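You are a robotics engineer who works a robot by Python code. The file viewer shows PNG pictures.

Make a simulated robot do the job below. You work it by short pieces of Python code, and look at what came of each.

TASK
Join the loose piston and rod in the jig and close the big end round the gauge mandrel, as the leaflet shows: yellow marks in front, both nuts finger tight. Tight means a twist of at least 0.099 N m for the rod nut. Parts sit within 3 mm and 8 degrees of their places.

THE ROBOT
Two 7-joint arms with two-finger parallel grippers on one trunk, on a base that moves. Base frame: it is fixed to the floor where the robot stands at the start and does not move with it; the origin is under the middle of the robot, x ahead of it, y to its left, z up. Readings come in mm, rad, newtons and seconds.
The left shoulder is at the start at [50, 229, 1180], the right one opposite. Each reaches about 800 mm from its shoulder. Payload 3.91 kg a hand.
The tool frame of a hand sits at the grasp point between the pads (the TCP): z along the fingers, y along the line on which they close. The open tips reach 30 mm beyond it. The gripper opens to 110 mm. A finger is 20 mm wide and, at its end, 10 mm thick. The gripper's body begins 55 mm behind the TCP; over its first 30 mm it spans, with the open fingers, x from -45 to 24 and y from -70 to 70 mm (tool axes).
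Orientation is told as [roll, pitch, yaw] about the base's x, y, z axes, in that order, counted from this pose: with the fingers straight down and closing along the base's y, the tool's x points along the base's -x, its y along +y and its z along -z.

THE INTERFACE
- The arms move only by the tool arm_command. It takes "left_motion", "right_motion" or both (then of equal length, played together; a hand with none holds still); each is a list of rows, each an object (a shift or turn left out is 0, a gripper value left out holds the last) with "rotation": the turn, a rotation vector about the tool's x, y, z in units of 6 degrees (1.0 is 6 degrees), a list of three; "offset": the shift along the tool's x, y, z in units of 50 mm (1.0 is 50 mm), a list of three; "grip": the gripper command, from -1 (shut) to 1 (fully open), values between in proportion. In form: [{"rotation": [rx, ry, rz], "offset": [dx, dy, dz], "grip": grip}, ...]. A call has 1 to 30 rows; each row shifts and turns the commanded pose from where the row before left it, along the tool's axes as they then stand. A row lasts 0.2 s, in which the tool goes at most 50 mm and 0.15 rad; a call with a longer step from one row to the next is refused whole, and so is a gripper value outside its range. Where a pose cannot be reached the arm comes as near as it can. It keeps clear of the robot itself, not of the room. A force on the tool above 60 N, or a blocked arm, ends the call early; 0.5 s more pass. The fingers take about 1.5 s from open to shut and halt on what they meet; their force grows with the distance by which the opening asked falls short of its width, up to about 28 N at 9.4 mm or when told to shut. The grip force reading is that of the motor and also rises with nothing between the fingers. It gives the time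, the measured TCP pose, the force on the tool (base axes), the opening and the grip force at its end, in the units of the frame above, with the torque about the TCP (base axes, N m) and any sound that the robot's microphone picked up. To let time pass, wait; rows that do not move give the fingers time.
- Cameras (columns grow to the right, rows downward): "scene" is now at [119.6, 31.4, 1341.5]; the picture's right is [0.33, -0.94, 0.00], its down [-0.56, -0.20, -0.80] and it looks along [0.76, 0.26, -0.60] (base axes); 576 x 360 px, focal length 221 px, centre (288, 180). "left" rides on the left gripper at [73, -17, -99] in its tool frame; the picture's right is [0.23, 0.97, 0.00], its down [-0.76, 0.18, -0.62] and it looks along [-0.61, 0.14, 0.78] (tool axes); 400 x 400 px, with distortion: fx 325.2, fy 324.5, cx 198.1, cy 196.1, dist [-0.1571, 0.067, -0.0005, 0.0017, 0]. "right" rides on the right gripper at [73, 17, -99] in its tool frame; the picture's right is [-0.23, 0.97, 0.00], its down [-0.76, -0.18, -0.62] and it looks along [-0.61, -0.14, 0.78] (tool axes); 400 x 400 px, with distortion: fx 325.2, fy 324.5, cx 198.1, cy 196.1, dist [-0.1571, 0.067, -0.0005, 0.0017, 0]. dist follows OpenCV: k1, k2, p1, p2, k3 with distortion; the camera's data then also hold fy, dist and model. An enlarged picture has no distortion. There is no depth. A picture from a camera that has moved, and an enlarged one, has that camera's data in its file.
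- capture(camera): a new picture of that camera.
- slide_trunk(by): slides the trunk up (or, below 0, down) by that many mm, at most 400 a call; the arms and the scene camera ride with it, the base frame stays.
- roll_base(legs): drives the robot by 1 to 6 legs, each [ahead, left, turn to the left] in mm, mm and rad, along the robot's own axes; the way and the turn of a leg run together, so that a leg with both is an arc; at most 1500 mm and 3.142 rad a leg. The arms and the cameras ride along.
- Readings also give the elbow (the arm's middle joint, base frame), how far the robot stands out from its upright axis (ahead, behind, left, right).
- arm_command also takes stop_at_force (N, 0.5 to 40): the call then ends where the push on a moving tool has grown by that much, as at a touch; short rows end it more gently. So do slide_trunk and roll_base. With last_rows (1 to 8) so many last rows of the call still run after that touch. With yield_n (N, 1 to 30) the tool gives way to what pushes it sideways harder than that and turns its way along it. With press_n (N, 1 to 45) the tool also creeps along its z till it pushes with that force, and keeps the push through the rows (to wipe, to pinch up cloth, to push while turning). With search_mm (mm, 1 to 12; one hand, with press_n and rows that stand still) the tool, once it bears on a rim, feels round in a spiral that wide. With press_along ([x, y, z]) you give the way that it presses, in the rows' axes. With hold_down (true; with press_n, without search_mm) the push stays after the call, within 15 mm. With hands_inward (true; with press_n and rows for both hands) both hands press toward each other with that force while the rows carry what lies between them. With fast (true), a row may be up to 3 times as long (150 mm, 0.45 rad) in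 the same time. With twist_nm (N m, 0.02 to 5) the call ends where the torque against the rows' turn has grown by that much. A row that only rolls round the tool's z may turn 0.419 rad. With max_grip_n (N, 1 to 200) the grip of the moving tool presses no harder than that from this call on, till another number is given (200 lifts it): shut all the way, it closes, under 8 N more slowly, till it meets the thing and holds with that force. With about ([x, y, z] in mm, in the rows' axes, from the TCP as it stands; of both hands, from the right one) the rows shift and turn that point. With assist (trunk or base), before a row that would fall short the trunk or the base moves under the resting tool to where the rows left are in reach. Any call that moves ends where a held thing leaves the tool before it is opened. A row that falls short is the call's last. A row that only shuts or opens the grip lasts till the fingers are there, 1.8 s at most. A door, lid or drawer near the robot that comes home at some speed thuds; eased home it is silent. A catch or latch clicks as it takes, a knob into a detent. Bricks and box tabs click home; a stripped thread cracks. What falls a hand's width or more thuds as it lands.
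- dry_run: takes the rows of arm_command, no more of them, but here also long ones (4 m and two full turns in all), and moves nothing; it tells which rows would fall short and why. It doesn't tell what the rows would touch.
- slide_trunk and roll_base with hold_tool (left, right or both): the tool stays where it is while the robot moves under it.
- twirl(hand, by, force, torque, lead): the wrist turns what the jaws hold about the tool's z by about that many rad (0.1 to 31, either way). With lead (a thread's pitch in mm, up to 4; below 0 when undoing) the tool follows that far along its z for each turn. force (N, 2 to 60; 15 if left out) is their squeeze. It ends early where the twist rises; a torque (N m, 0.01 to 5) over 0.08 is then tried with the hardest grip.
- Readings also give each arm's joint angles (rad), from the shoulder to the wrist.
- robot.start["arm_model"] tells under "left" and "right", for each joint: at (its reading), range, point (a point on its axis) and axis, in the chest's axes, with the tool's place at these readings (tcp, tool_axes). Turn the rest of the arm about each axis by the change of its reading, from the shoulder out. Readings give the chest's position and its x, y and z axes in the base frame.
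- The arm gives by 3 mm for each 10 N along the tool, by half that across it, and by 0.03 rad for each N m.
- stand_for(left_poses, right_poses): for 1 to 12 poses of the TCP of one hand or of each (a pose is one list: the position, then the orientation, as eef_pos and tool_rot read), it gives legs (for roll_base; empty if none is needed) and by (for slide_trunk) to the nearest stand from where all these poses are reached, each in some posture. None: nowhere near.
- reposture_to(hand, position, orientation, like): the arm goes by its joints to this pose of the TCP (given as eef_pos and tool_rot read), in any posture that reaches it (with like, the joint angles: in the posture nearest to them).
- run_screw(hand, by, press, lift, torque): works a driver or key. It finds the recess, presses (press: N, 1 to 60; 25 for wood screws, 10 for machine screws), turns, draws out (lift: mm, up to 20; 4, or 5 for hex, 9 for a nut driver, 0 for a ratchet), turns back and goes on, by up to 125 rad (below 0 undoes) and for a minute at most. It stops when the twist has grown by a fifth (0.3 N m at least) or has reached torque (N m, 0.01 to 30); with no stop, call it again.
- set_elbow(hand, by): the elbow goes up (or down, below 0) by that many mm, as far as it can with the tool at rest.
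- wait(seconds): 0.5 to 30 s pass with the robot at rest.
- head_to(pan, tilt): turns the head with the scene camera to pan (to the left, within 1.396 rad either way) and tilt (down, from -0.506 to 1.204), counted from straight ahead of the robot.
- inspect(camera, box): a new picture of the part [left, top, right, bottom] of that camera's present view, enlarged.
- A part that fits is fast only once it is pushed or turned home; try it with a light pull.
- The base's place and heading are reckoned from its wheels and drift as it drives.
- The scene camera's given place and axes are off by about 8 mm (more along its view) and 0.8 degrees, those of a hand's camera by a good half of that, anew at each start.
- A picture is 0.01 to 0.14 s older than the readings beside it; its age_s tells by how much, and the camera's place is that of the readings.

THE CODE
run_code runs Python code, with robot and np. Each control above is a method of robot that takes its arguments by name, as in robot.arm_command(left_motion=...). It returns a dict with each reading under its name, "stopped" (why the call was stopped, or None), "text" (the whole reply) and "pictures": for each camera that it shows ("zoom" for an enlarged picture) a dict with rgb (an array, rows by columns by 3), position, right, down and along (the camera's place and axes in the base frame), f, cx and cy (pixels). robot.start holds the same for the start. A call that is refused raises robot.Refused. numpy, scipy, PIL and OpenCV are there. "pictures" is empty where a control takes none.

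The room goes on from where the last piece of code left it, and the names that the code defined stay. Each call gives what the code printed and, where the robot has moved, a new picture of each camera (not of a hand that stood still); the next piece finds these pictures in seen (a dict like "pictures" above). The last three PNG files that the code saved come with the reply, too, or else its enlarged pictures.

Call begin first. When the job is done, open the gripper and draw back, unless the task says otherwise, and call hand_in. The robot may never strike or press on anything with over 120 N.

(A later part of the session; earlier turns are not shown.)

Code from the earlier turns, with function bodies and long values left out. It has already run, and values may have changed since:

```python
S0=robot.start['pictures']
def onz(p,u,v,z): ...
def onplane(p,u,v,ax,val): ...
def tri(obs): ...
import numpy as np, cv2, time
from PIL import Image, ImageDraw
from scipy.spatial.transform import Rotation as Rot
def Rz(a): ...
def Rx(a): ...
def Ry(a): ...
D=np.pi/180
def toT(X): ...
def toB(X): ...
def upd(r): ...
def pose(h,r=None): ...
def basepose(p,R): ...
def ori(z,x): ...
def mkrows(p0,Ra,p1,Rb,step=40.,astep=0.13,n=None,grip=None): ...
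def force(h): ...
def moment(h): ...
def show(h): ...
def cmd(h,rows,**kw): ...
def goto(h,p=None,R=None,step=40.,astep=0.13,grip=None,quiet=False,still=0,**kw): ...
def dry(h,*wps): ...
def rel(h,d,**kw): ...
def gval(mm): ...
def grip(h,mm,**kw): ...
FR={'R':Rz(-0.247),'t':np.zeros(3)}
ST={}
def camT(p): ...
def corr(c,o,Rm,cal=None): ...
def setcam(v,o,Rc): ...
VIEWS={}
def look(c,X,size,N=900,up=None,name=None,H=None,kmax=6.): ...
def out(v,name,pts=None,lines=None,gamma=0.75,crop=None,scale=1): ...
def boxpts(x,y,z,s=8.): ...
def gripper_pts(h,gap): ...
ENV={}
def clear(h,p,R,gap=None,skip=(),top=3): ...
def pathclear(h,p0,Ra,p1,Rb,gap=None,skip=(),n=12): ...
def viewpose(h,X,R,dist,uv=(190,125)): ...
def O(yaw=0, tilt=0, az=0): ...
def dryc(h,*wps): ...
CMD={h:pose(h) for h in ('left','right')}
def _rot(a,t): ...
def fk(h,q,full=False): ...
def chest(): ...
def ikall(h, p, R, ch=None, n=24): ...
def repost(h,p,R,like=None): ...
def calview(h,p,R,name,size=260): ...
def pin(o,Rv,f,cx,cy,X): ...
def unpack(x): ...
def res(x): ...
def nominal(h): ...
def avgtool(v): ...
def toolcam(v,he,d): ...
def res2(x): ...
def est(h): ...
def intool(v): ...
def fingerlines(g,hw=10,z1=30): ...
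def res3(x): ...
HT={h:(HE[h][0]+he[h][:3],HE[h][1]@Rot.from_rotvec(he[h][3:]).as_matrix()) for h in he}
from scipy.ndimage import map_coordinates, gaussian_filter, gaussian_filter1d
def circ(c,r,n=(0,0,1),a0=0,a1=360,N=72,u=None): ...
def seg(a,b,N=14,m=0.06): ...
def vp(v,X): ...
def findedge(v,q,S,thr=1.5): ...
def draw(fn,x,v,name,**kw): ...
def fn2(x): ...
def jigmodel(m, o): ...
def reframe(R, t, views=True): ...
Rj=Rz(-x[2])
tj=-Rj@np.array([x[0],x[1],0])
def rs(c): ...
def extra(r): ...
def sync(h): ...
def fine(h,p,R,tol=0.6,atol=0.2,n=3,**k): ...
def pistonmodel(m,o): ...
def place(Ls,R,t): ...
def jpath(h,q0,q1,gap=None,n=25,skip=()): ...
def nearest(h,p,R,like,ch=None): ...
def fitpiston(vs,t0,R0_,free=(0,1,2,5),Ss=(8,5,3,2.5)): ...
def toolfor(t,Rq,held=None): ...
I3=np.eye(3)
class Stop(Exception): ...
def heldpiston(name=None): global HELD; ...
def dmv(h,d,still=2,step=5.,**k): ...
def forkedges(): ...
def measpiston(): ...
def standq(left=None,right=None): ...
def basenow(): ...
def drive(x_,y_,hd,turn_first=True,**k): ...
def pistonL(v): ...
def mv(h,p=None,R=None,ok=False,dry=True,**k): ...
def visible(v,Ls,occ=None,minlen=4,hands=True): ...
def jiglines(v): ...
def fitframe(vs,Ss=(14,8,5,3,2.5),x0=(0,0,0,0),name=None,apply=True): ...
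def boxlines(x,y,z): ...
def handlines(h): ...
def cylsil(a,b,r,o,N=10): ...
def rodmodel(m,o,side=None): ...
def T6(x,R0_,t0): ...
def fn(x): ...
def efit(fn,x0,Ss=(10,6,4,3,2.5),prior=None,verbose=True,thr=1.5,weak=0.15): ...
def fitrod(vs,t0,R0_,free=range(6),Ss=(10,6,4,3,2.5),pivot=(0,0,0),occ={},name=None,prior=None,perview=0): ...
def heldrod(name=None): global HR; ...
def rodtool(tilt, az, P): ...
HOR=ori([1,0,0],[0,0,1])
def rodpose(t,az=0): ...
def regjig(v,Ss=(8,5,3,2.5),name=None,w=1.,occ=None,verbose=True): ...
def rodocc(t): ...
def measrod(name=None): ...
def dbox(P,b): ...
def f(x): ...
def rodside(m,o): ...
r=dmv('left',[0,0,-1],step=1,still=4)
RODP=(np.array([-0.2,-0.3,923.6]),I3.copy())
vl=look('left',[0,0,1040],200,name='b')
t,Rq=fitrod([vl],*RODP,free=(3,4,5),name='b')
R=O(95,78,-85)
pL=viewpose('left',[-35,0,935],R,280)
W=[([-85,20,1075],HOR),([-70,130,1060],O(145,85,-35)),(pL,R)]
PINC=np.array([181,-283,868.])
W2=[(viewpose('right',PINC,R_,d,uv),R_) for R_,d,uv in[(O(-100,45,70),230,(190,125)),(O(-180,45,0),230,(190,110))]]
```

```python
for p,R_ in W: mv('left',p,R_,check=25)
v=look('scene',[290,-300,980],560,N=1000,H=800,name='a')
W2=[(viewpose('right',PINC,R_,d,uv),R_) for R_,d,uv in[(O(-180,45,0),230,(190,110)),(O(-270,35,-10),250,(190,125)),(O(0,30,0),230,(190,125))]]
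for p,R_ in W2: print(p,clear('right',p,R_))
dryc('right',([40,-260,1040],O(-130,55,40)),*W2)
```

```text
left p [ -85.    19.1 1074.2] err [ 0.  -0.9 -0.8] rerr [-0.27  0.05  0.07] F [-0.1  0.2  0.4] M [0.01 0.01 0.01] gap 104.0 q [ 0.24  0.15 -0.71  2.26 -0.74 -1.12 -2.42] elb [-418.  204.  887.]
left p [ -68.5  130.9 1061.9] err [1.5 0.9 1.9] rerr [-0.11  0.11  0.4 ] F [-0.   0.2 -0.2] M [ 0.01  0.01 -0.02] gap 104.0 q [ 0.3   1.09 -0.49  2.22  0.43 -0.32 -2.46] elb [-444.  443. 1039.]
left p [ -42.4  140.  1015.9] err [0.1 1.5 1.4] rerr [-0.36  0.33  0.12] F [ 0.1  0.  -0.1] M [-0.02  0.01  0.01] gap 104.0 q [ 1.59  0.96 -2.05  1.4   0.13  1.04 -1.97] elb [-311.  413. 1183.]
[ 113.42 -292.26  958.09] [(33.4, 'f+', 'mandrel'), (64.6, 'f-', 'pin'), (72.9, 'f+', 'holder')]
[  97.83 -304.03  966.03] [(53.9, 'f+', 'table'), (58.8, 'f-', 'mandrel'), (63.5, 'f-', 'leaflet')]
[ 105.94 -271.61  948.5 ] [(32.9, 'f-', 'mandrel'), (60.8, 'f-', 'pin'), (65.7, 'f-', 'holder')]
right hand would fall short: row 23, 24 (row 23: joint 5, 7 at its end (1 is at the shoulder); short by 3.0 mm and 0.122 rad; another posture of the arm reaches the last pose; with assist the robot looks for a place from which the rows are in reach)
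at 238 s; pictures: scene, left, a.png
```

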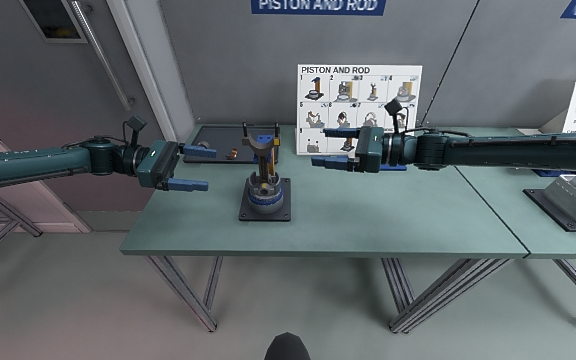

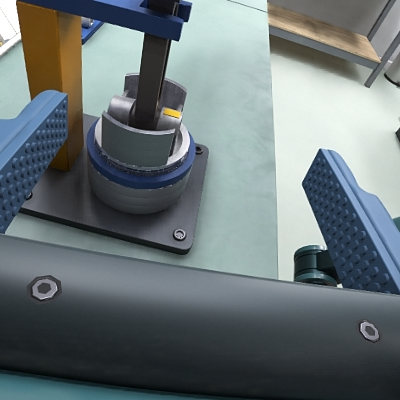

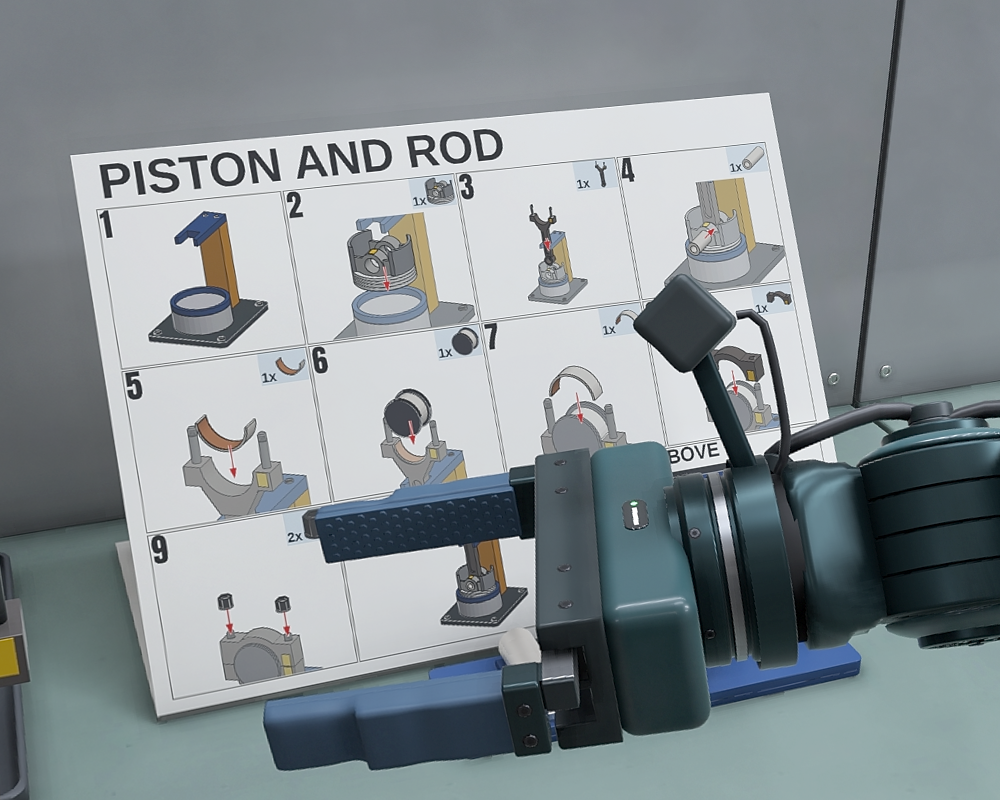

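```python
v=VIEWS['a']; b=onz(v,158,720,850); print(b, onplane(v,70,155,1,b[1]), onplane(v,769,93,1,b[1]-420))
print(tri([(v,70,155),(dict(S0['scene'],position=Rj@(Rz(-0.247)@S0['scene']['position'])+tj,**{k:Rj@Rz(-0.247)@S0['scene'][k] for k in('right','down','along')}),265.3,84.5)]))
show('right')
for nm,p,R_ in(('view',*W2[2]),('pick',[150,-283,890],O(0,45,0)),('mid',[-50,-200,950],O(0,45,0)),('ins',[-75,0,945],O(0,45,0))):
    print(nm)
    for s_ in ikall('right',p,R_,n=10)[:4]: print('   ',s_)
```

```text
[234.7 -92.3 850. ] [ 465.2   -92.3  1092.55] [ 393.28 -512.3  1113.62]
(array([ 356.63,  -87.94, 1119.64]), [1.88, 1.88])
right p [  -8.5 -158.1 1054.1] z [ 0.34  0.93 -0.17] x [0.06 0.16 0.98] F [-0.3  0.3 -0.2] M [ 0.03 -0.02 -0.03] gap 109.6 gf 0.0 q [ 1.78  0.8  -2.21  1.62  0.65  0.55 -2.25] elb [-281. -499. 1227.]
view
    (np.float64(0.87), array([ 1.5 ,  0.56, -1.7 ,  1.21,  1.2 , -1.  ,  0.8 ]), array([-235.29, -435.75, 1166.43]))
    (np.float64(0.63), array([ 1.43,  0.56, -1.58,  1.21, -2.01,  1.05, -2.37]), array([-237.58, -436.66, 1150.6 ]))
pick
    (np.float64(0.59), array([ 1.36,  0.49, -1.76,  1.04, -2.28,  0.64, -2.13]), array([-232.76, -418.32, 1126.31]))
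    (np.float64(0.52), array([ 1.27,  0.5 , -1.58,  1.04, -2.35,  0.7 , -2.22]), array([-239.11, -420.22, 1106.07]))
    (np.float64(0.05), array([ 1.66, -0.35,  2.48,  1.04, -1.12, -0.34, -1.37]), array([-211.66, -195.44, 1200.56]))
mid
    (np.float64(0.29), array([ 1.6 ,  0.69, -1.96,  2.05, -2.57,  1.2 , -1.45]), array([-257.62, -472.55, 1188.01]))
    (np.float64(0.24), array([ 1.4 ,  0.73, -1.74,  2.05, -2.62,  1.28, -1.6 ]), array([-268.98, -482.07, 1144.99]))
    (np.float64(0.13), array([ 1.  ,  0.71, -1.28,  2.05, -2.73,  1.42, -1.88]), array([-297.42, -477.63, 1061.07]))
ins
    (np.float64(0.43), array([ 1.6 ,  0.03, -1.95,  1.72, -2.4 ,  1.39, -1.22]), array([-197.33, -279.37, 1189.85]))
    (np.float64(0.14), array([ 0.41, -0.26, -0.77,  1.72,  2.7 ,  1.61, -2.46]), array([-375.89, -196.06,  923.67]))
at 238 s; pictures: none, as the robot has not moved
```

```python
del ENV['leaflet']
for i,z in enumerate(range(850,1130,20)): ENV['leaf%d'%i]=([234+(z-850)*0.452,-515,z],[400,-88,z+20])
mv('right',[-10,-260,1040],O(-130,60,40),check=30)
mv('right',[20,-290,1000],O(-180,55,0),check=30)
mv('right',*W2[0],check=25); look('right',PINC,110,name='q0',up=[1,0,0.])
dryc('right',*W2[1:])
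```

```text
right p [ -11.3 -259.  1041.4] err [-1.3  1.   1.4] rerr [-0.09 -0.22 -0.04] F [-0.3 -0.3  0.2] M [-0.01 -0.01  0.  ] gap 109.6 q [ 2.14  0.96 -2.48  1.92  0.57 -0.06 -2.11] elb [-344. -533. 1277.]
right p [  19.2 -288.6 1000.6] err [-0.8  1.4  0.6] rerr [-0.26  0.11  0.04] F [ 0.3 -0.3  0.2] M [0.02 0.01 0.01] gap 109.6 q [ 1.78  0.88 -2.08  1.93  0.5  -0.92 -1.55] elb [-300. -516. 1219.]
right p [ 111.8 -289.3  961.1] err [-1.7  3.   3. ] rerr [-0.16 -0.03 -0.15] F [ 0.5  0.2 -0.2] M [-0.01 -0.04  0.  ] gap 109.6 q [ 1.72  0.61 -2.11  1.39  0.96 -0.67 -1.9 ] elb [-248. -451. 1214.]
every row is in reach
at 243 s; pictures: scene, right, q0.png
```

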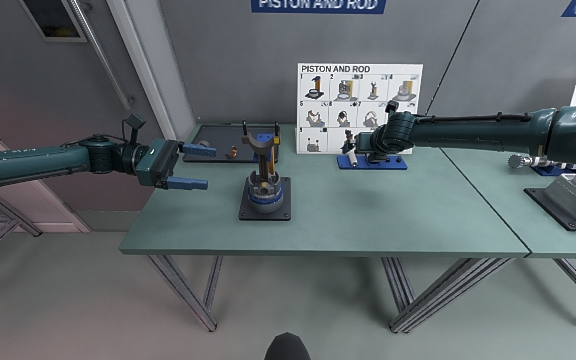

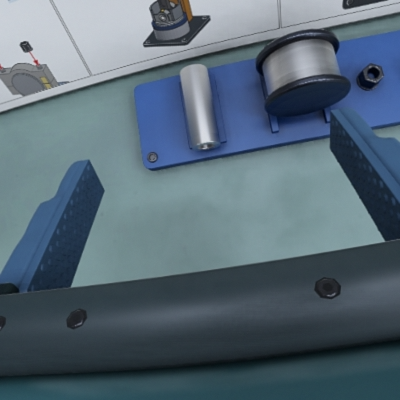

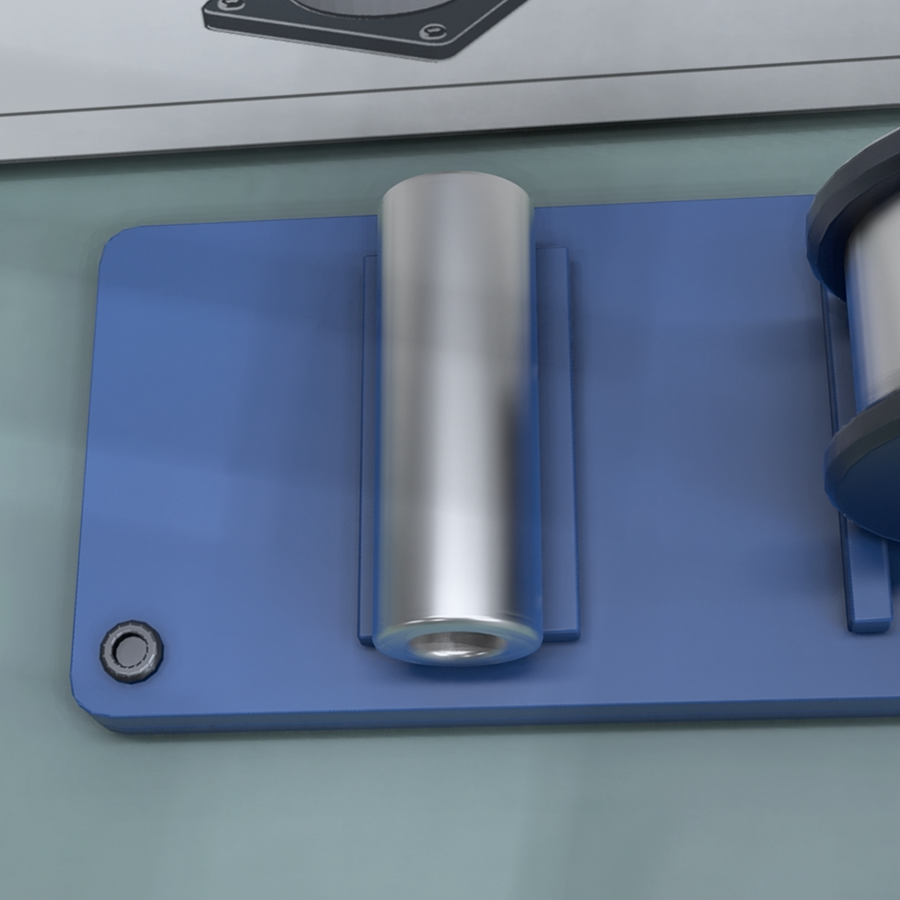

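```python
look('right',[183,-390,875],150,N=1000,H=700,name='m0',up=[1,0,0.])
mv('right',*W2[1],check=25); look('right',PINC,110,name='q1')
mv('right',*W2[2],check=25); look('right',PINC,110,name='q2'); look('right',[183,-390,875],150,N=1000,H=700,name='m2')
```

```text
right p [  96.1 -303.   966.1] err [-1.7  1.   0.1] rerr [ 0.21 -0.08 -0.06] F [-0.1 -0.5  0. ] M [ 0.    0.   -0.02] gap 109.6 q [ 1.54  0.64 -1.75  1.34  1.05 -1.02 -0.66] elb [-247. -460. 1180.]
right p [ 106.1 -269.7  948.7] err [0.1 1.9 0.2] rerr [0.05 0.15 0.06] F [ 0.   0.1 -0.2] M [ 0.01 -0.01  0.  ] gap 109.6 q [ 1.35  0.56 -1.46  1.21  1.06 -1.1   0.74] elb [-240. -435. 1135.]
at 249 s; pictures: scene, right, q1.png, q2.png, m2.png
```

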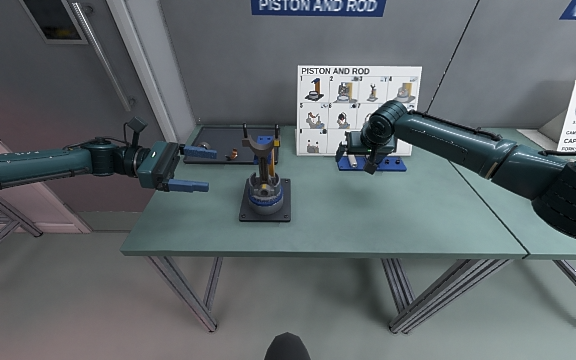

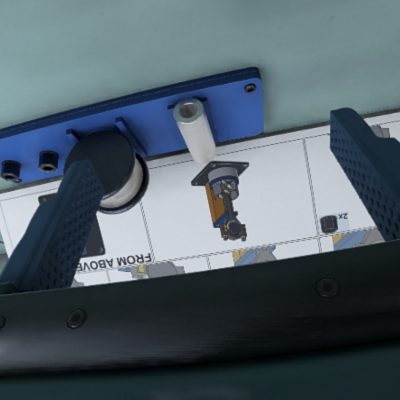

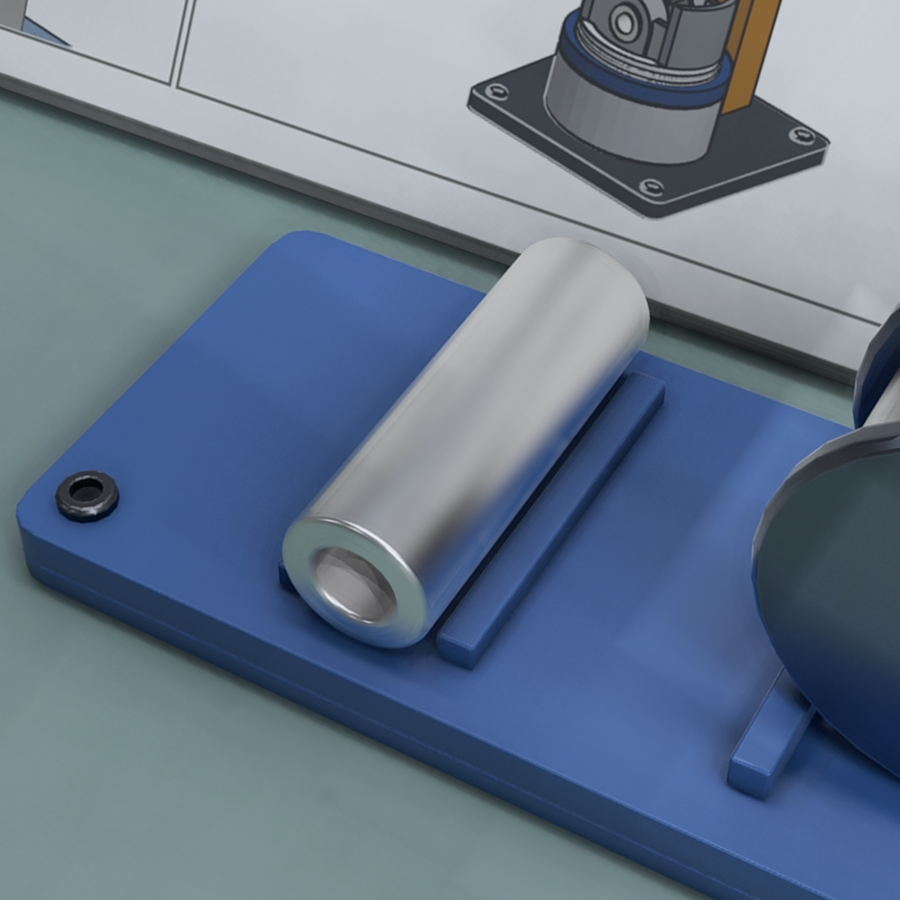

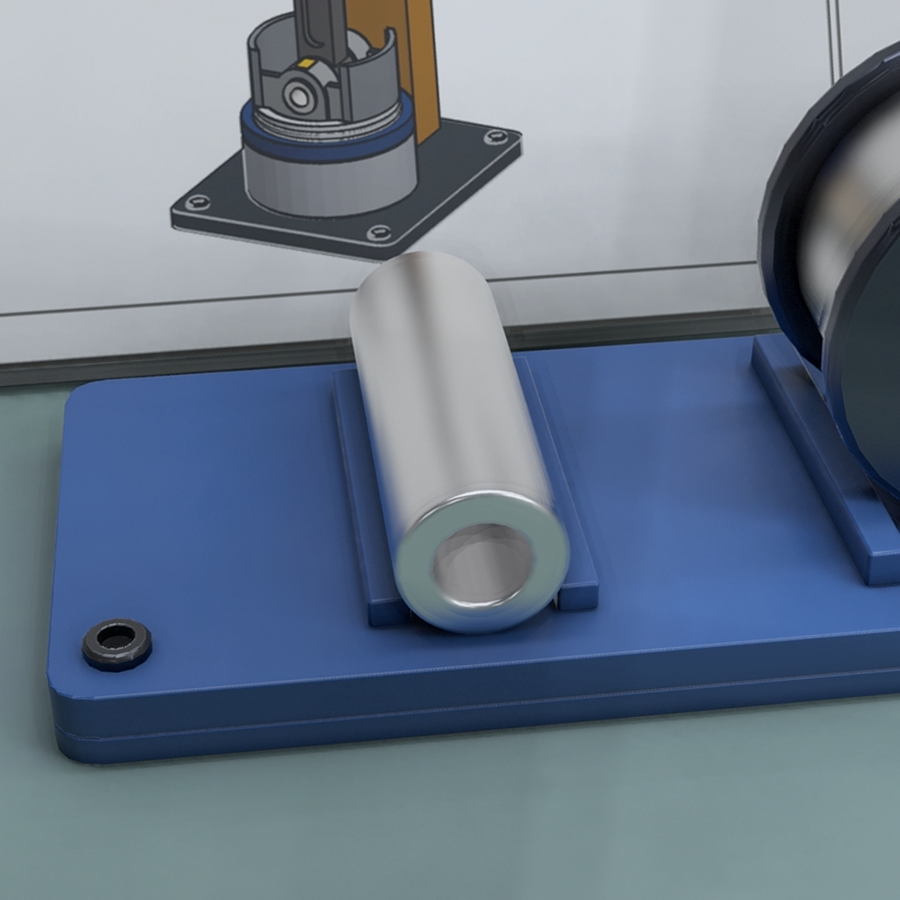

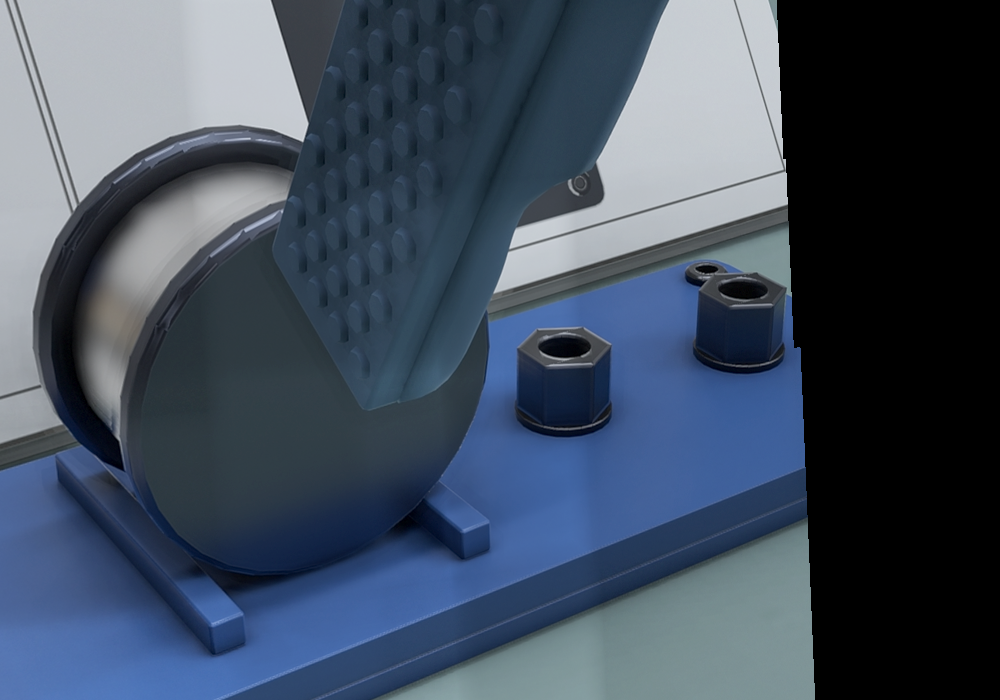

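```python
q0,q1,q2=[VIEWS['q%d'%i] for i in range(3)]
e0=tri([(q0,458,644),(q1,353,585),(q2,483,565)]); print(e0)
print('rail',tri([(q0,580,628),(q1,474,651),(q2,598,583)]),'plate',tri([(q0,579,641),(q1,474,668),(q2,598,607)]),tri([(q0,131,651),(q1,87,490),(q2,117,637)]))
def pinmodel(m,o,far=True):
    Lp,r,ri=m  # origin at the near (rear) end, axis +x
    E=cylsil([1,0,0],[Lp-1,0,0],r,o,24)
    if o[0]<0: E+=[circ([0,0,0],ri,n=(1,0,0),N=24)]
    az=np.degrees(np.arctan2(o[2],o[1]))
    if far: E.append(circ([Lp-0.3,0,0],r-0.1,n=(1,0,0),a0=az-70,a1=az+70,N=20))
    E.append(circ([0.3,0,0],r-0.1,n=(1,0,0),a0=az+110,a1=az+250,N=20) if o[0]<0 else circ([0.3,0,0],r-0.1,n=(1,0,0),a0=az-70,a1=az+70,N=20))
    return E
vs=[q0,q1,q2]
def fn(x):
    R=Rz(x[3]/100); t=e0[0]+x[:3]; return [(v,L) for i,v in enumerate(vs) for L in place(pinmodel(x[4:7],R.T@(v['position']-t)),R,t+x[7+3*i:10+3*i])]
x=efit(fn,np.r_[0,0,0,0,55,9.9,5.8,np.zeros(9)],(16,10,6,4,2.5),prior=lambda x:x[7:]/0.4); print(x); PIN=x[4:7].copy(); PT=e0[0]+x[:3]; PR=Rz(x[3]/100); print(PT)
draw(fn,x,q0,'a');draw(fn,x,q1,'b')
```

```text
(array([ 156.6 , -283.97,  868.1 ]), [0.19, 0.38, 0.5])
rail (array([ 160.04, -298.1 ,  861.41]), [0.18, 0.48, 0.65]) plate (array([ 159.49, -298.08,  858.47]), [0.41, 0.53, 0.53]) (array([ 159.07, -242.75,  860.14]), [0.29, 0.48, 0.49])
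   fit n 330 of 336 median px 0.24 inl 0.86
[ 0.14 -0.01  0.02  0.24 57.79 10.02  5.76 -0.57 -0.01  0.6  -0.19 -0.27 -0.33  0.76  0.29 -0.27]
[ 156.74 -283.98  868.12]
at 249 s; pictures: a.png, b.png
```

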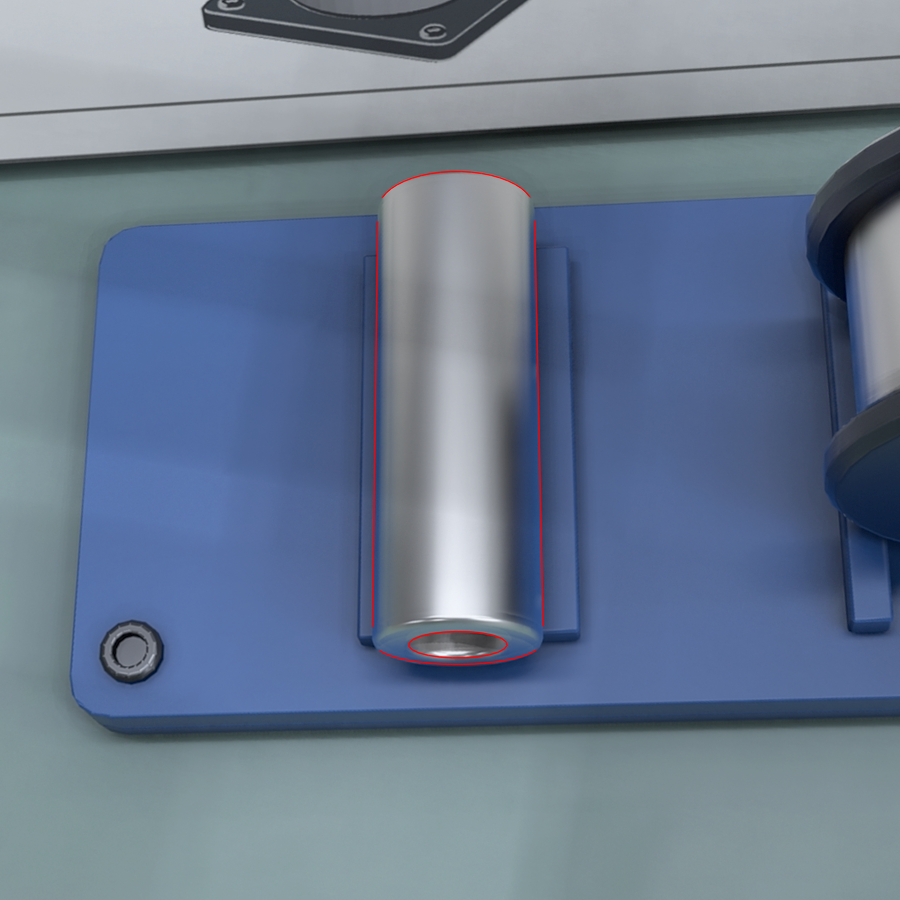

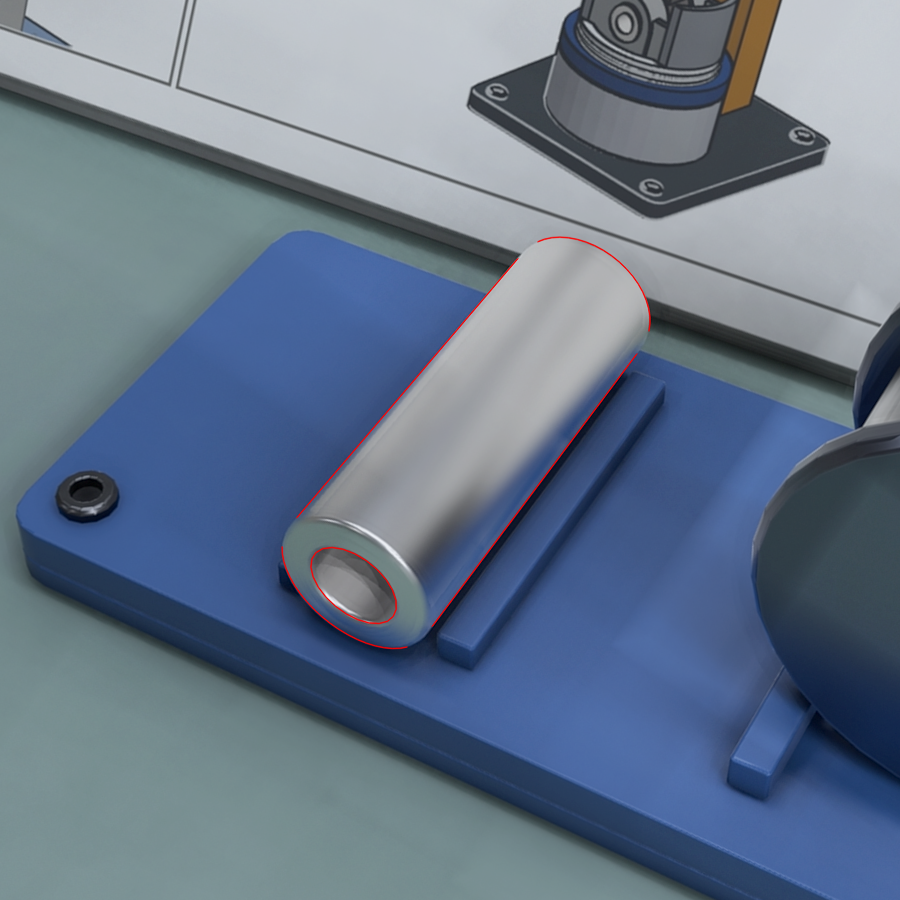

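```python
R=O(0,45,0); pv=np.array([-205,-0.3,923.8])-R@HT['right'][0]; print(pv,clear('right',pv,R,110,top=4))
W=[([20,-230,1000],O(0,35,0)),([-90,-120,970],R),(pv+[-10,0,25],R),(pv,R)]
q=dryc('right',*W)
if 'every row' in q['text']:
    for p,R_ in W: mv('right',p,R_,check=15)
    fine('right',pv,R,n=2)
    v=look('right',[-29,-0.3,924],60,name='bore0'); print(v['position'])
    out(v,'bore0',gamma=0.55)
```

```text
[-81.18 -13.32 908.21] [(17.1, 'f+', 'plate'), (17.1, 'f-', 'plate'), (19.3, 'f+', 'nest'), (26.3, 'f+', 'piston')]
every row is in reach
right p [  21.  -229.1 1000.8] err [1.  0.9 0.8] rerr [ 0.    0.11 -0.02] F [-0.7  0.2 -0.4] M [0.01 0.02 0.02] gap 109.6 q [ 1.4   0.7  -1.44  1.74  0.92 -1.3   1.09] elb [-264. -475. 1147.]
right p [ -92.  -116.1  972. ] err [-2.   3.9  2. ] rerr [ 0.08  0.19 -0.06] F [-0.3  0.1  0. ] M [0.04 0.01 0.02] gap 109.6 q [ 1.3   0.49 -1.57  2.1   0.51 -1.6   1.59] elb [-239. -414. 1108.]
right p [-91.8 -12.3 934.8] err [-0.6  1.   1.6] rerr [ 0.08  0.19 -0.17] F [ 0.4  0.5 -0.4] M [-0.02  0.01  0.  ] gap 109.6 q [ 1.23  0.14 -1.61  1.79  0.44 -1.63  1.65] elb [-218. -308. 1079.]
right p [-83.6 -11.3 910.3] err [-2.4  2.   2.1] rerr [ 0.04  0.08 -0.1 ] F [-0.1  0.3 -0.1] M [-0.02 -0.01  0.  ] gap 109.6 q [ 1.21  0.14 -1.66  1.74  0.41 -1.56  1.66] elb [-218. -309. 1075.]
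right fine 2 at [-82.38 -14.11 908.52] err [-1.2  -0.79  0.3 ] rerr [ 0.07 -0.39  0.31] F [ 0.5 -0.   0.3] q [ 1.21  0.14 -1.66  1.74  0.4  -1.55  1.66]
[-206.37   -1.78  923.27]
at 255 s; pictures: scene, right, bore0.png
```

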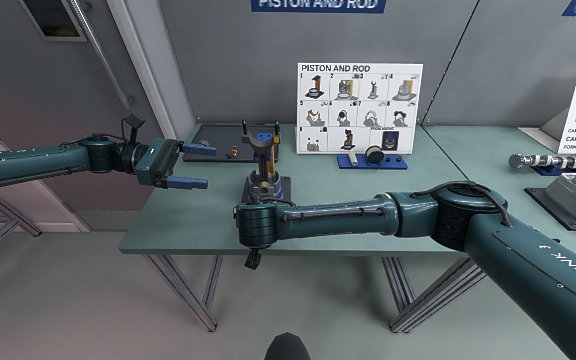

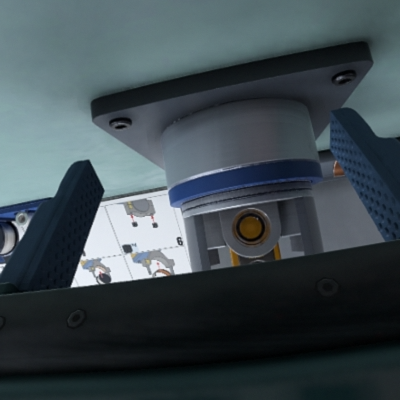

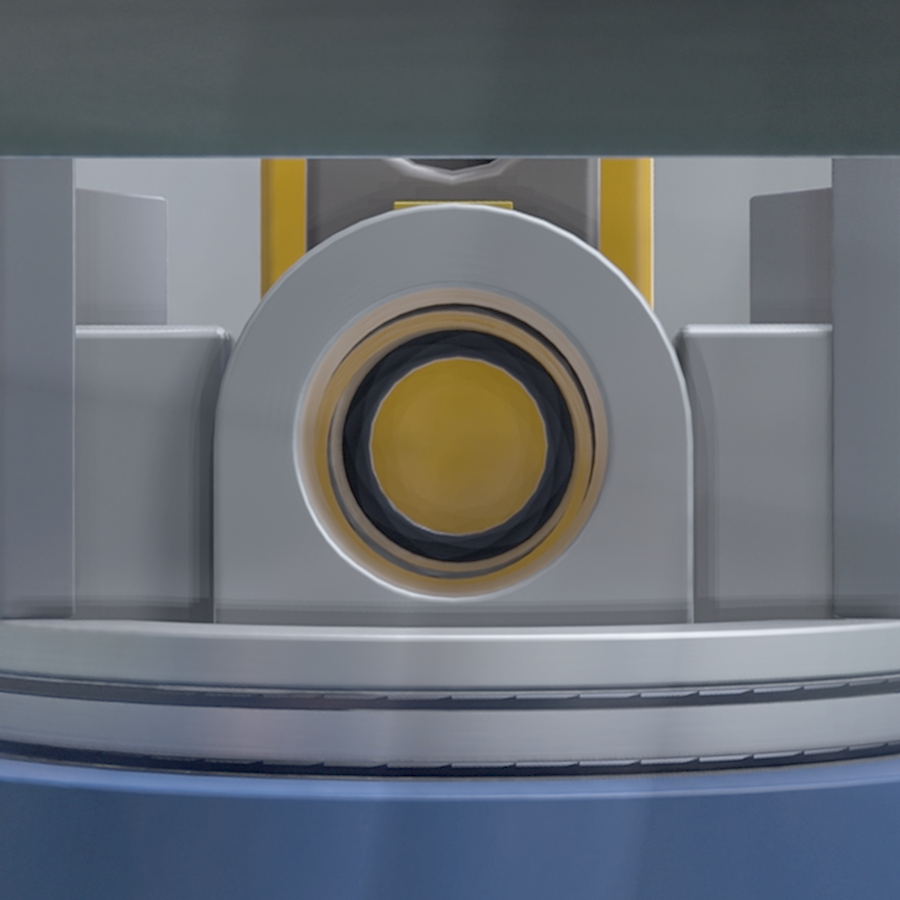

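```python
v=VIEWS['bore0']
im=v['rgb'][270:620,280:630].astype(np.float32); im=(im-im.min())/(np.percentile(im,99)-im.min()); Image.fromarray(cv2.resize((im.clip(0,1)**0.8*255).astype(np.uint8),None,fx=3,fy=3,interpolation=cv2.INTER_CUBIC)).save('a.png')
def cf(xp,c,r,a0=0,a1=360,S=(4,3,2)):
    x=efit(lambda x:[(v,circ([xp,x[0],x[1]],x[2],n=(1,0,0),a0=a0,a1=a1,N=60))],[c[0],c[1],r],S,weak=1.); return x
print('front',cf(-29,onplane(v,452,443,0,-29)[1:],10.4),'boss',cf(-29,onplane(v,452,443,0,-29)[1:],15.8,10,170),'clip',cf(29,onplane(v,458,445,0,29)[1:],7.9), 'clip outer',cf(28,onplane(v,458,445,0,28)[1:],10.2))
g=v['rgb'].astype(float).mean(2)
for a in range(0,360,45):
    rr=np.arange(124,152,2.); print(a,map_coordinates(g,[444-rr*np.sin(a*D),454+rr*np.cos(a*D)],order=1).round(0).astype(int))
```

```text
fit n 60 of 60 median px 0.35 inl 0.9
   fit n 54 of 60 median px 0.23 inl 0.72
   fit n 60 of 60 median px 0.25 inl 0.97
   fit n 60 of 60 median px 0.09 inl 1.0
front [ -0.49 924.49  10.34] boss [ -0.32 924.43  15.8 ] clip [ -0.55 924.57   7.89] clip outer [ -0.58 924.59  10.28]
0 [42 56 55 54 55 58 56 22 11 53 68 64 64 64]
45 [64 59 55 57 60 31 16  8  5 51 76 77 76 72]
90 [55 56 57 58 63 38 19 11  9 55 82 80 75 77]
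135 [60 58 61 61 61 62 65 45 25 82 87 85 87 87]
180 [44 30 50 51 49 48 49 53 56 62 62 65 68 76]
225 [50 37 29 25 30 51 50 50 53 58 61 67 78 92]
270 [43 43 28 24 25 29 44 44 46 47 51 54 61 75]
315 [38 42 40 23 42 45 44 45 45 48 50 52 54 58]
at 255 s; pictures: a.png
```

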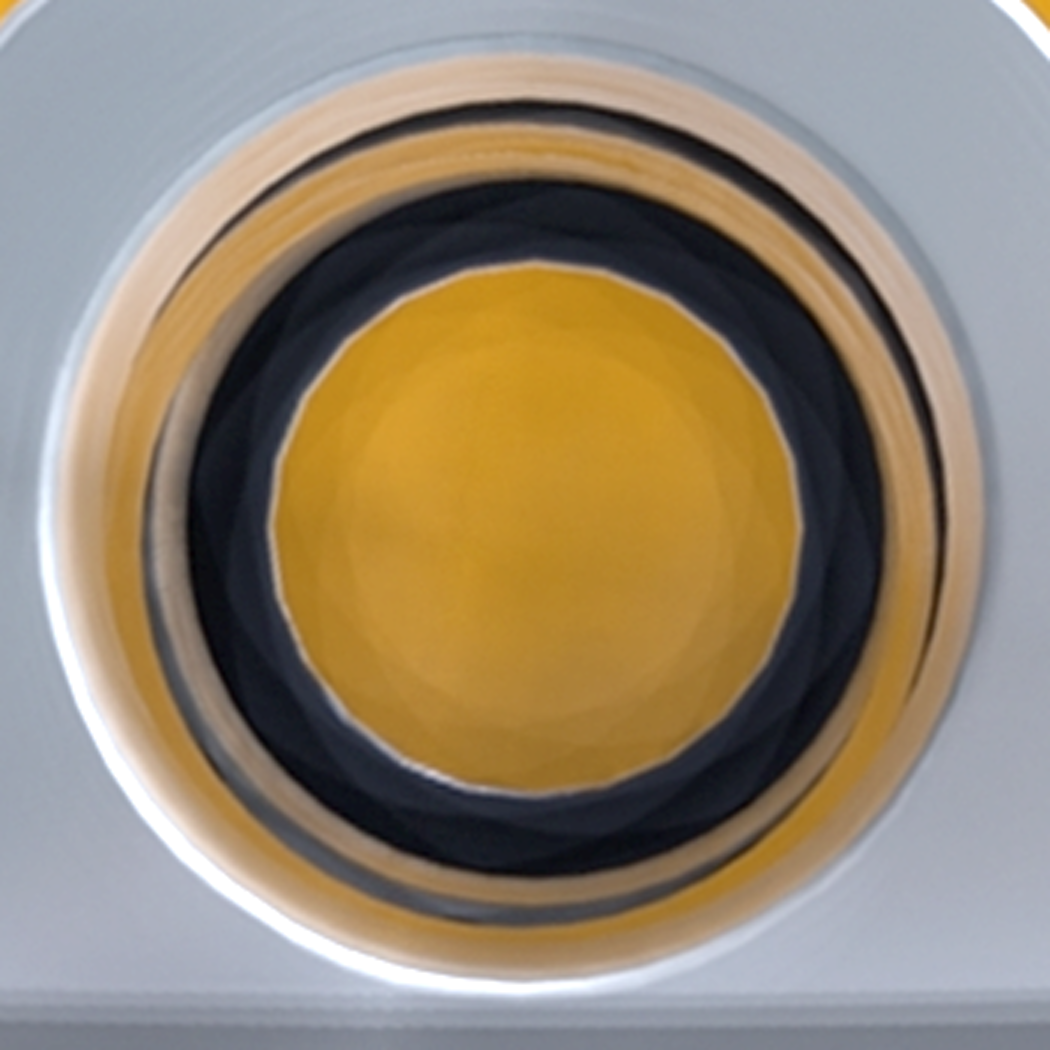

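```python
Rg=PR@O(0,28,0); corner=Rg@[10,0,30]; pg=np.array([PT[0]+4.0,PT[1],862.8])-corner; print(pg,corner)
ENV['pin']=([157,-294,850],[215,-274,878]); ENV['mandrel']=([166,-383,850],[206,-323,916]); ENV['holder']=([150,-465,850],[222,-235,858.4])
print(clear('right',pg,Rg,32,top=6))
for p,R_ in [(pv+[-10,0,30],O(0,45,0)),([-85,-130,970],O(0,42,0))]: mv('right',p,R_,check=12)
grip('right',32)
mv('right',[60,-270,960],O(0,32,0),check=20); mv('right',pg+[-8,0,30],Rg,check=8); fine('right',pg+[-8,0,30],Rg,n=1)
def fitpin(vs,t0,R0_,free=(0,1,2,4,5),Ss=(14,9,6,4,2.5),name=None,occ={},prior=None):
    free=list(free); Ls=[visible(v,place(pinmodel(PIN,R0_.T@(v['position']-t0)),R0_,t0),occ) for v in vs]
    def P(x):
        y=np.zeros(6); y[free]=x; dR=Rot.from_rotvec(y[3:]/100).as_matrix(); return dR,t0-dR@t0+y[:3]
    def fn(x):
        dR,dt=P(x); return [(v,L@dR.T+dt) for v,LL in zip(vs,Ls) for L in LL]
    x=efit(fn,np.zeros(len(free)),Ss,prior=prior); dR,dt=P(x)
    if name:
        for i,v in enumerate(vs): draw(fn,x,v,name+str(i))
    return dR@t0+dt,dR@R0_
v=look('right',PT+[20,0,0],80,N=800); t,R=fitpin([v],PT,PR,free=(0,1,2,5),name='a'); print(t,t-PT,Rot.from_matrix(R).as_rotvec()/D)
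```

```text
[ 155.48 -284.    893.98] [  5.25   0.01 -31.18]
[(4.4, 'f+', 'holder'), (4.4, 'f-', 'holder'), (5.9, 'f-', 'pin'), (6.0, 'f+', 'pin'), (7.0, 'f-', 'mandrel'), (12.8, 'f+', 'table')]
right p [-90.9 -13.1 936.7] err [ 0.3  0.2 -1.5] rerr [ 0.    0.14 -0.31] F [-0.8 -0.2  0.5] M [ 0.01 -0.    0.01] gap 109.6 q [ 1.23  0.14 -1.61  1.8   0.44 -1.63  1.65] elb [-216. -314. 1080.]
right p [ -82.5 -130.7  967.4] err [ 2.5 -0.7 -2.6] rerr [-0.3  -0.17  0.17] F [-0.  -0.5  0.1] M [-0.02 -0.    0.01] gap 109.6 q [ 1.3   0.54 -1.54  2.08  0.58 -1.56  1.52] elb [-242. -428. 1110.]
right gap 32.3 gf 0.0 F [ 0.5 -0.  -0.1]
right p [  57.9 -268.2  961.4] err [-2.1  1.8  1.4] rerr [ 0.05 -0.14  0.18] F [ 0.6  0.1 -0.5] M [ 0.03  0.01 -0.01] gap 32.3 q [ 1.35  0.7  -1.45  1.52  0.97 -1.16  0.9 ] elb [-265. -469. 1135.]
right p [ 145.2 -283.   924.9] err [-2.3  1.   0.9] rerr [-0.46  0.21 -0.12] F [ 1.  -0.6 -0.5] M [ 0.   -0.03 -0.01] gap 32.3 q [ 1.35  0.4  -1.41  0.85  1.14 -1.06  0.5 ] elb [-221. -389. 1118.]
right fine 1 at [ 150.02 -282.68  923.21] err [ 2.54  1.32 -0.77] rerr [ 0.17 -0.16 -0.03] F [-0.3  0.2  0. ] q [ 1.35  0.39 -1.4   0.83  1.14 -1.05  0.49]
   fit n 112 of 112 median px 0.33 inl 0.89
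[ 157.92 -284.15  868.03] [ 1.18 -0.17 -0.08] [0.   0.   0.08]
at 262 s; pictures: scene, right, a0.png
```

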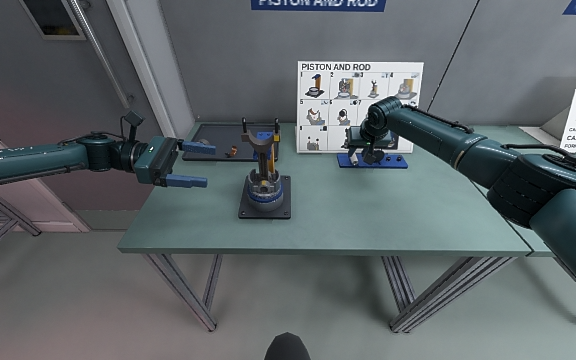

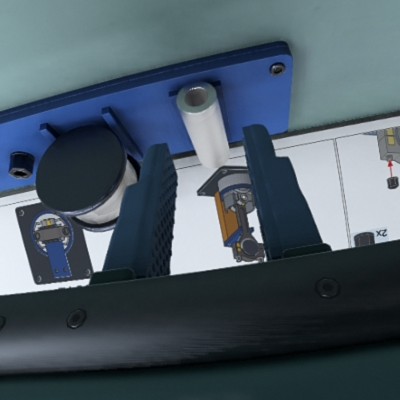

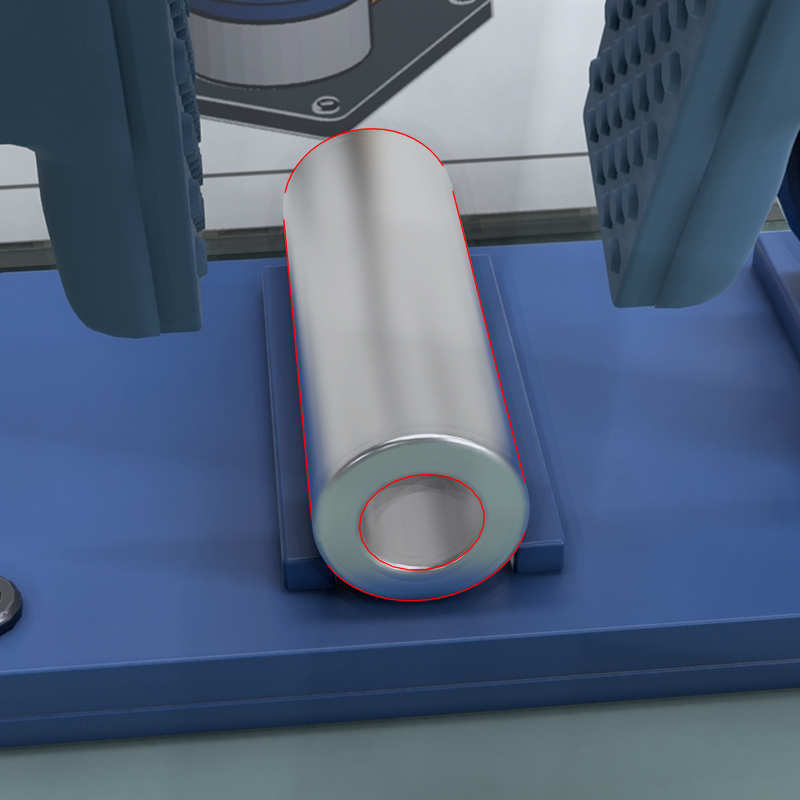

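```python
def corr6(h,dp,drot=np.zeros(3),about=None,**k):
    # shift the aim by dp and turn it by drot (deg, world) about a point
    p,R=CMD[h]; dR=Rot.from_rotvec(np.array(drot,float)*D).as_matrix(); c=p if about is None else np.array(about,float)
    k.setdefault('step',5.); return mv(h,c+dR@(p-c)+np.array(dp,float),dR@R,quiet=True,**k)
def fine(h,p,R,tol=0.6,atol=0.2,n=4,gain=0.65,**k):
    p=np.array(p,float)
    for i in range(n+1):
        p1,R1=est(h); e=p1-p; er=Rot.from_matrix(R1@R.T).as_rotvec()/D
        if i==n or (np.abs(e).max()<tol and np.abs(er).max()<atol): break
        CMD[h]=(p1,R1); corr6(h,-gain*e,-gain*er,**k)
    CMD[h]=(p1,R1)
    print(h,'fine',i,'at',p1.round(2),'err',e.round(2),'rerr',er.round(2),'F',force(h).round(1),'q',np.array(ST[h+'_joint angles']).round(2)); return p1,R1
pg=np.array([157.4+4.0,-284.1,862.9])-corner
sync('right'); mv('right',pg+[0,0,8],Rg,step=6); fine('right',pg+[0,0,8],Rg)
mv('right',pg+[0,0,1.5],Rg,step=2,stop_at_force=4)
def pinrel(name=None):
    p,R=est('right'); v=look('right',PT+[15,0,0],70,N=700); t,Rq=fitpin([v],PT+[0.6,0,0],PR,free=(0,1,2,5),name=name); p,R=v['avg']
    c=p+R@[10,0,30]; print('   lowest corner relative to the pin end',c-t,'yaw diff',Rot.from_matrix(R@(Rq@O(0,28,0)).T).as_rotvec()/D); return c-t
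c=pinrel('a')
```

```text
right p [ 154.6 -285.   902. ] err [-1.6 -0.9 -0.1] rerr [ 0.25 -0.3  -0.03] F [-0.2  0.1 -0.4] M [ 0.   -0.03  0.  ] gap 32.3 q [ 1.32  0.35 -1.39  0.73  1.14 -1.    0.44] elb [-217. -372. 1105.]
right fine 3 at [ 156.5  -284.68  901.56] err [ 0.36 -0.56 -0.52] rerr [-0.01 -0.08  0.04] F [ 0.8 -0.3  0.3] q [ 1.32  0.34 -1.39  0.72  1.14 -1.    0.44]
right p [ 155.7 -283.3  896.1] err [-0.5  0.8  0.5] rerr [ 0.   -0.19  0.07] F [ 0.4 -0.1 -0.2] M [-0.01 -0.02  0.01] gap 32.3 q [ 1.31  0.33 -1.39  0.7   1.14 -0.99  0.43] elb [-219. -370. 1106.]
   fit n 107 of 112 median px 0.26 inl 0.85
   lowest corner relative to the pin end [ 5.09  0.14 -5.41] yaw diff [-0.04 -0.12  0.03]
at 267 s; pictures: scene, right, a0.png
```

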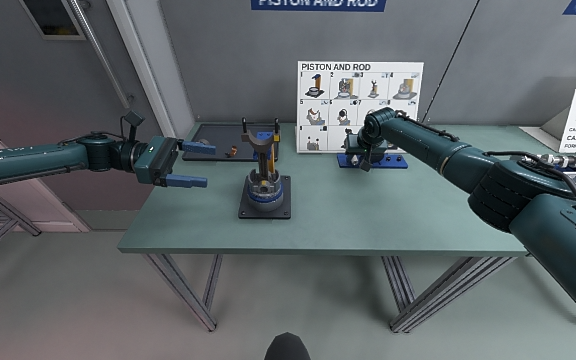

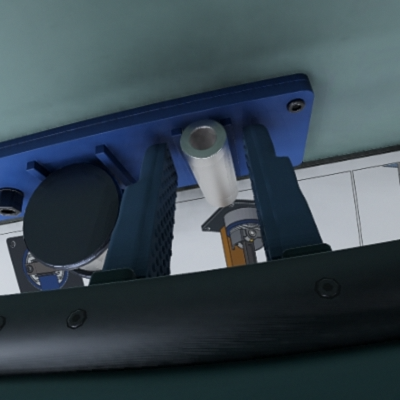

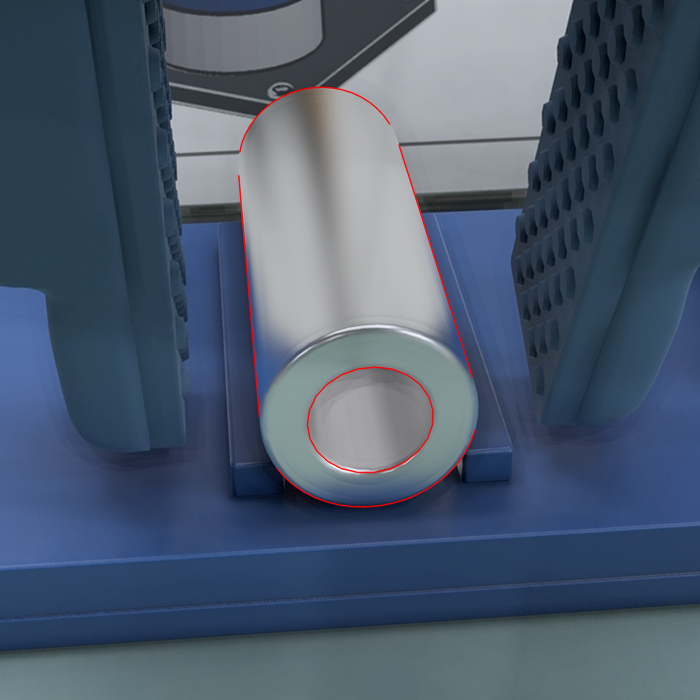

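```python
grip('right',24); grip('right',0); cmd('right',[{}]*2)
def heldpin(name=None,free=(0,1,2,4,5)):
    global HP
    p,R=est('right'); t0=p+R@HP[0]; Rq=R@HP[1]
    v=look('right',t0+Rq@[15,0,0],60,N=700); t,Rq=fitpin([v],t0,Rq,free=free,name=name)
    p,R=v['avg']; old=HP; HP=(R.T@(t-p),R.T@Rq); print('   pin end in hand',HP[0],'axis',HP[1][:,0].round(4),'turn vs before',Rot.from_matrix(HP[1]@old[1].T).as_rotvec()/D,'gap',ST['right_finger_gap']); return v
p,R=est('right'); HP=(np.array([10,0,30])-R.T@c,R.T@PR); heldpin()
del ENV['pin']
mv('right',CMD['right'][0]+[0,0,8],step=3); heldpin()
mv('right',CMD['right'][0]+[-25,0,10],step=8); heldpin('a')
```

```text
right gap 23.3 gf 0.1 F [-0.1  0.4 -0.2]
right gap 19.2 gf 28.2 F [-0.  -0.1  0.9]
   fit n 72 of 77 median px 0.33 inl 0.75
   pin end in hand [11.28 -0.34 23.69] axis [-0.88  0.    0.47] turn vs before [-0.06 -0.06 -0.11] gap 18.8
right p [ 157.1 -284.7  902.5] err [ 1.  -0.6 -1.1] rerr [ 0.   -0.02  0.07] F [-0.2 -0.3 -1. ] M [0.01 0.05 0.02] gap 18.8 q [ 1.32  0.34 -1.38  0.71  1.14 -1.    0.43] elb [-220. -369. 1107.]
   fit n 63 of 72 median px 0.18 inl 0.97
   pin end in hand [11.9  -0.15 22.92] axis [-0.88 -0.    0.47] turn vs before [0.06 0.05 0.1 ] gap 18.8
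right p [ 131.4 -282.   914.4] err [0.2 2.1 0.8] rerr [ 0.   -0.02  0.07] F [-0.1 -0.1 -0.8] M [-0.    0.03 -0.01] gap 18.8 q [ 1.32  0.46 -1.43  0.96  1.11 -1.05  0.57] elb [-231. -407. 1114.]
   fit n 64 of 72 median px 0.33 inl 0.84
   pin end in hand [12.56  0.02 21.3 ] axis [-0.88 -0.    0.48] turn vs before [-0.01  0.65 -0.01] gap 18.8
at 271 s; pictures: scene, right, a0.png
```

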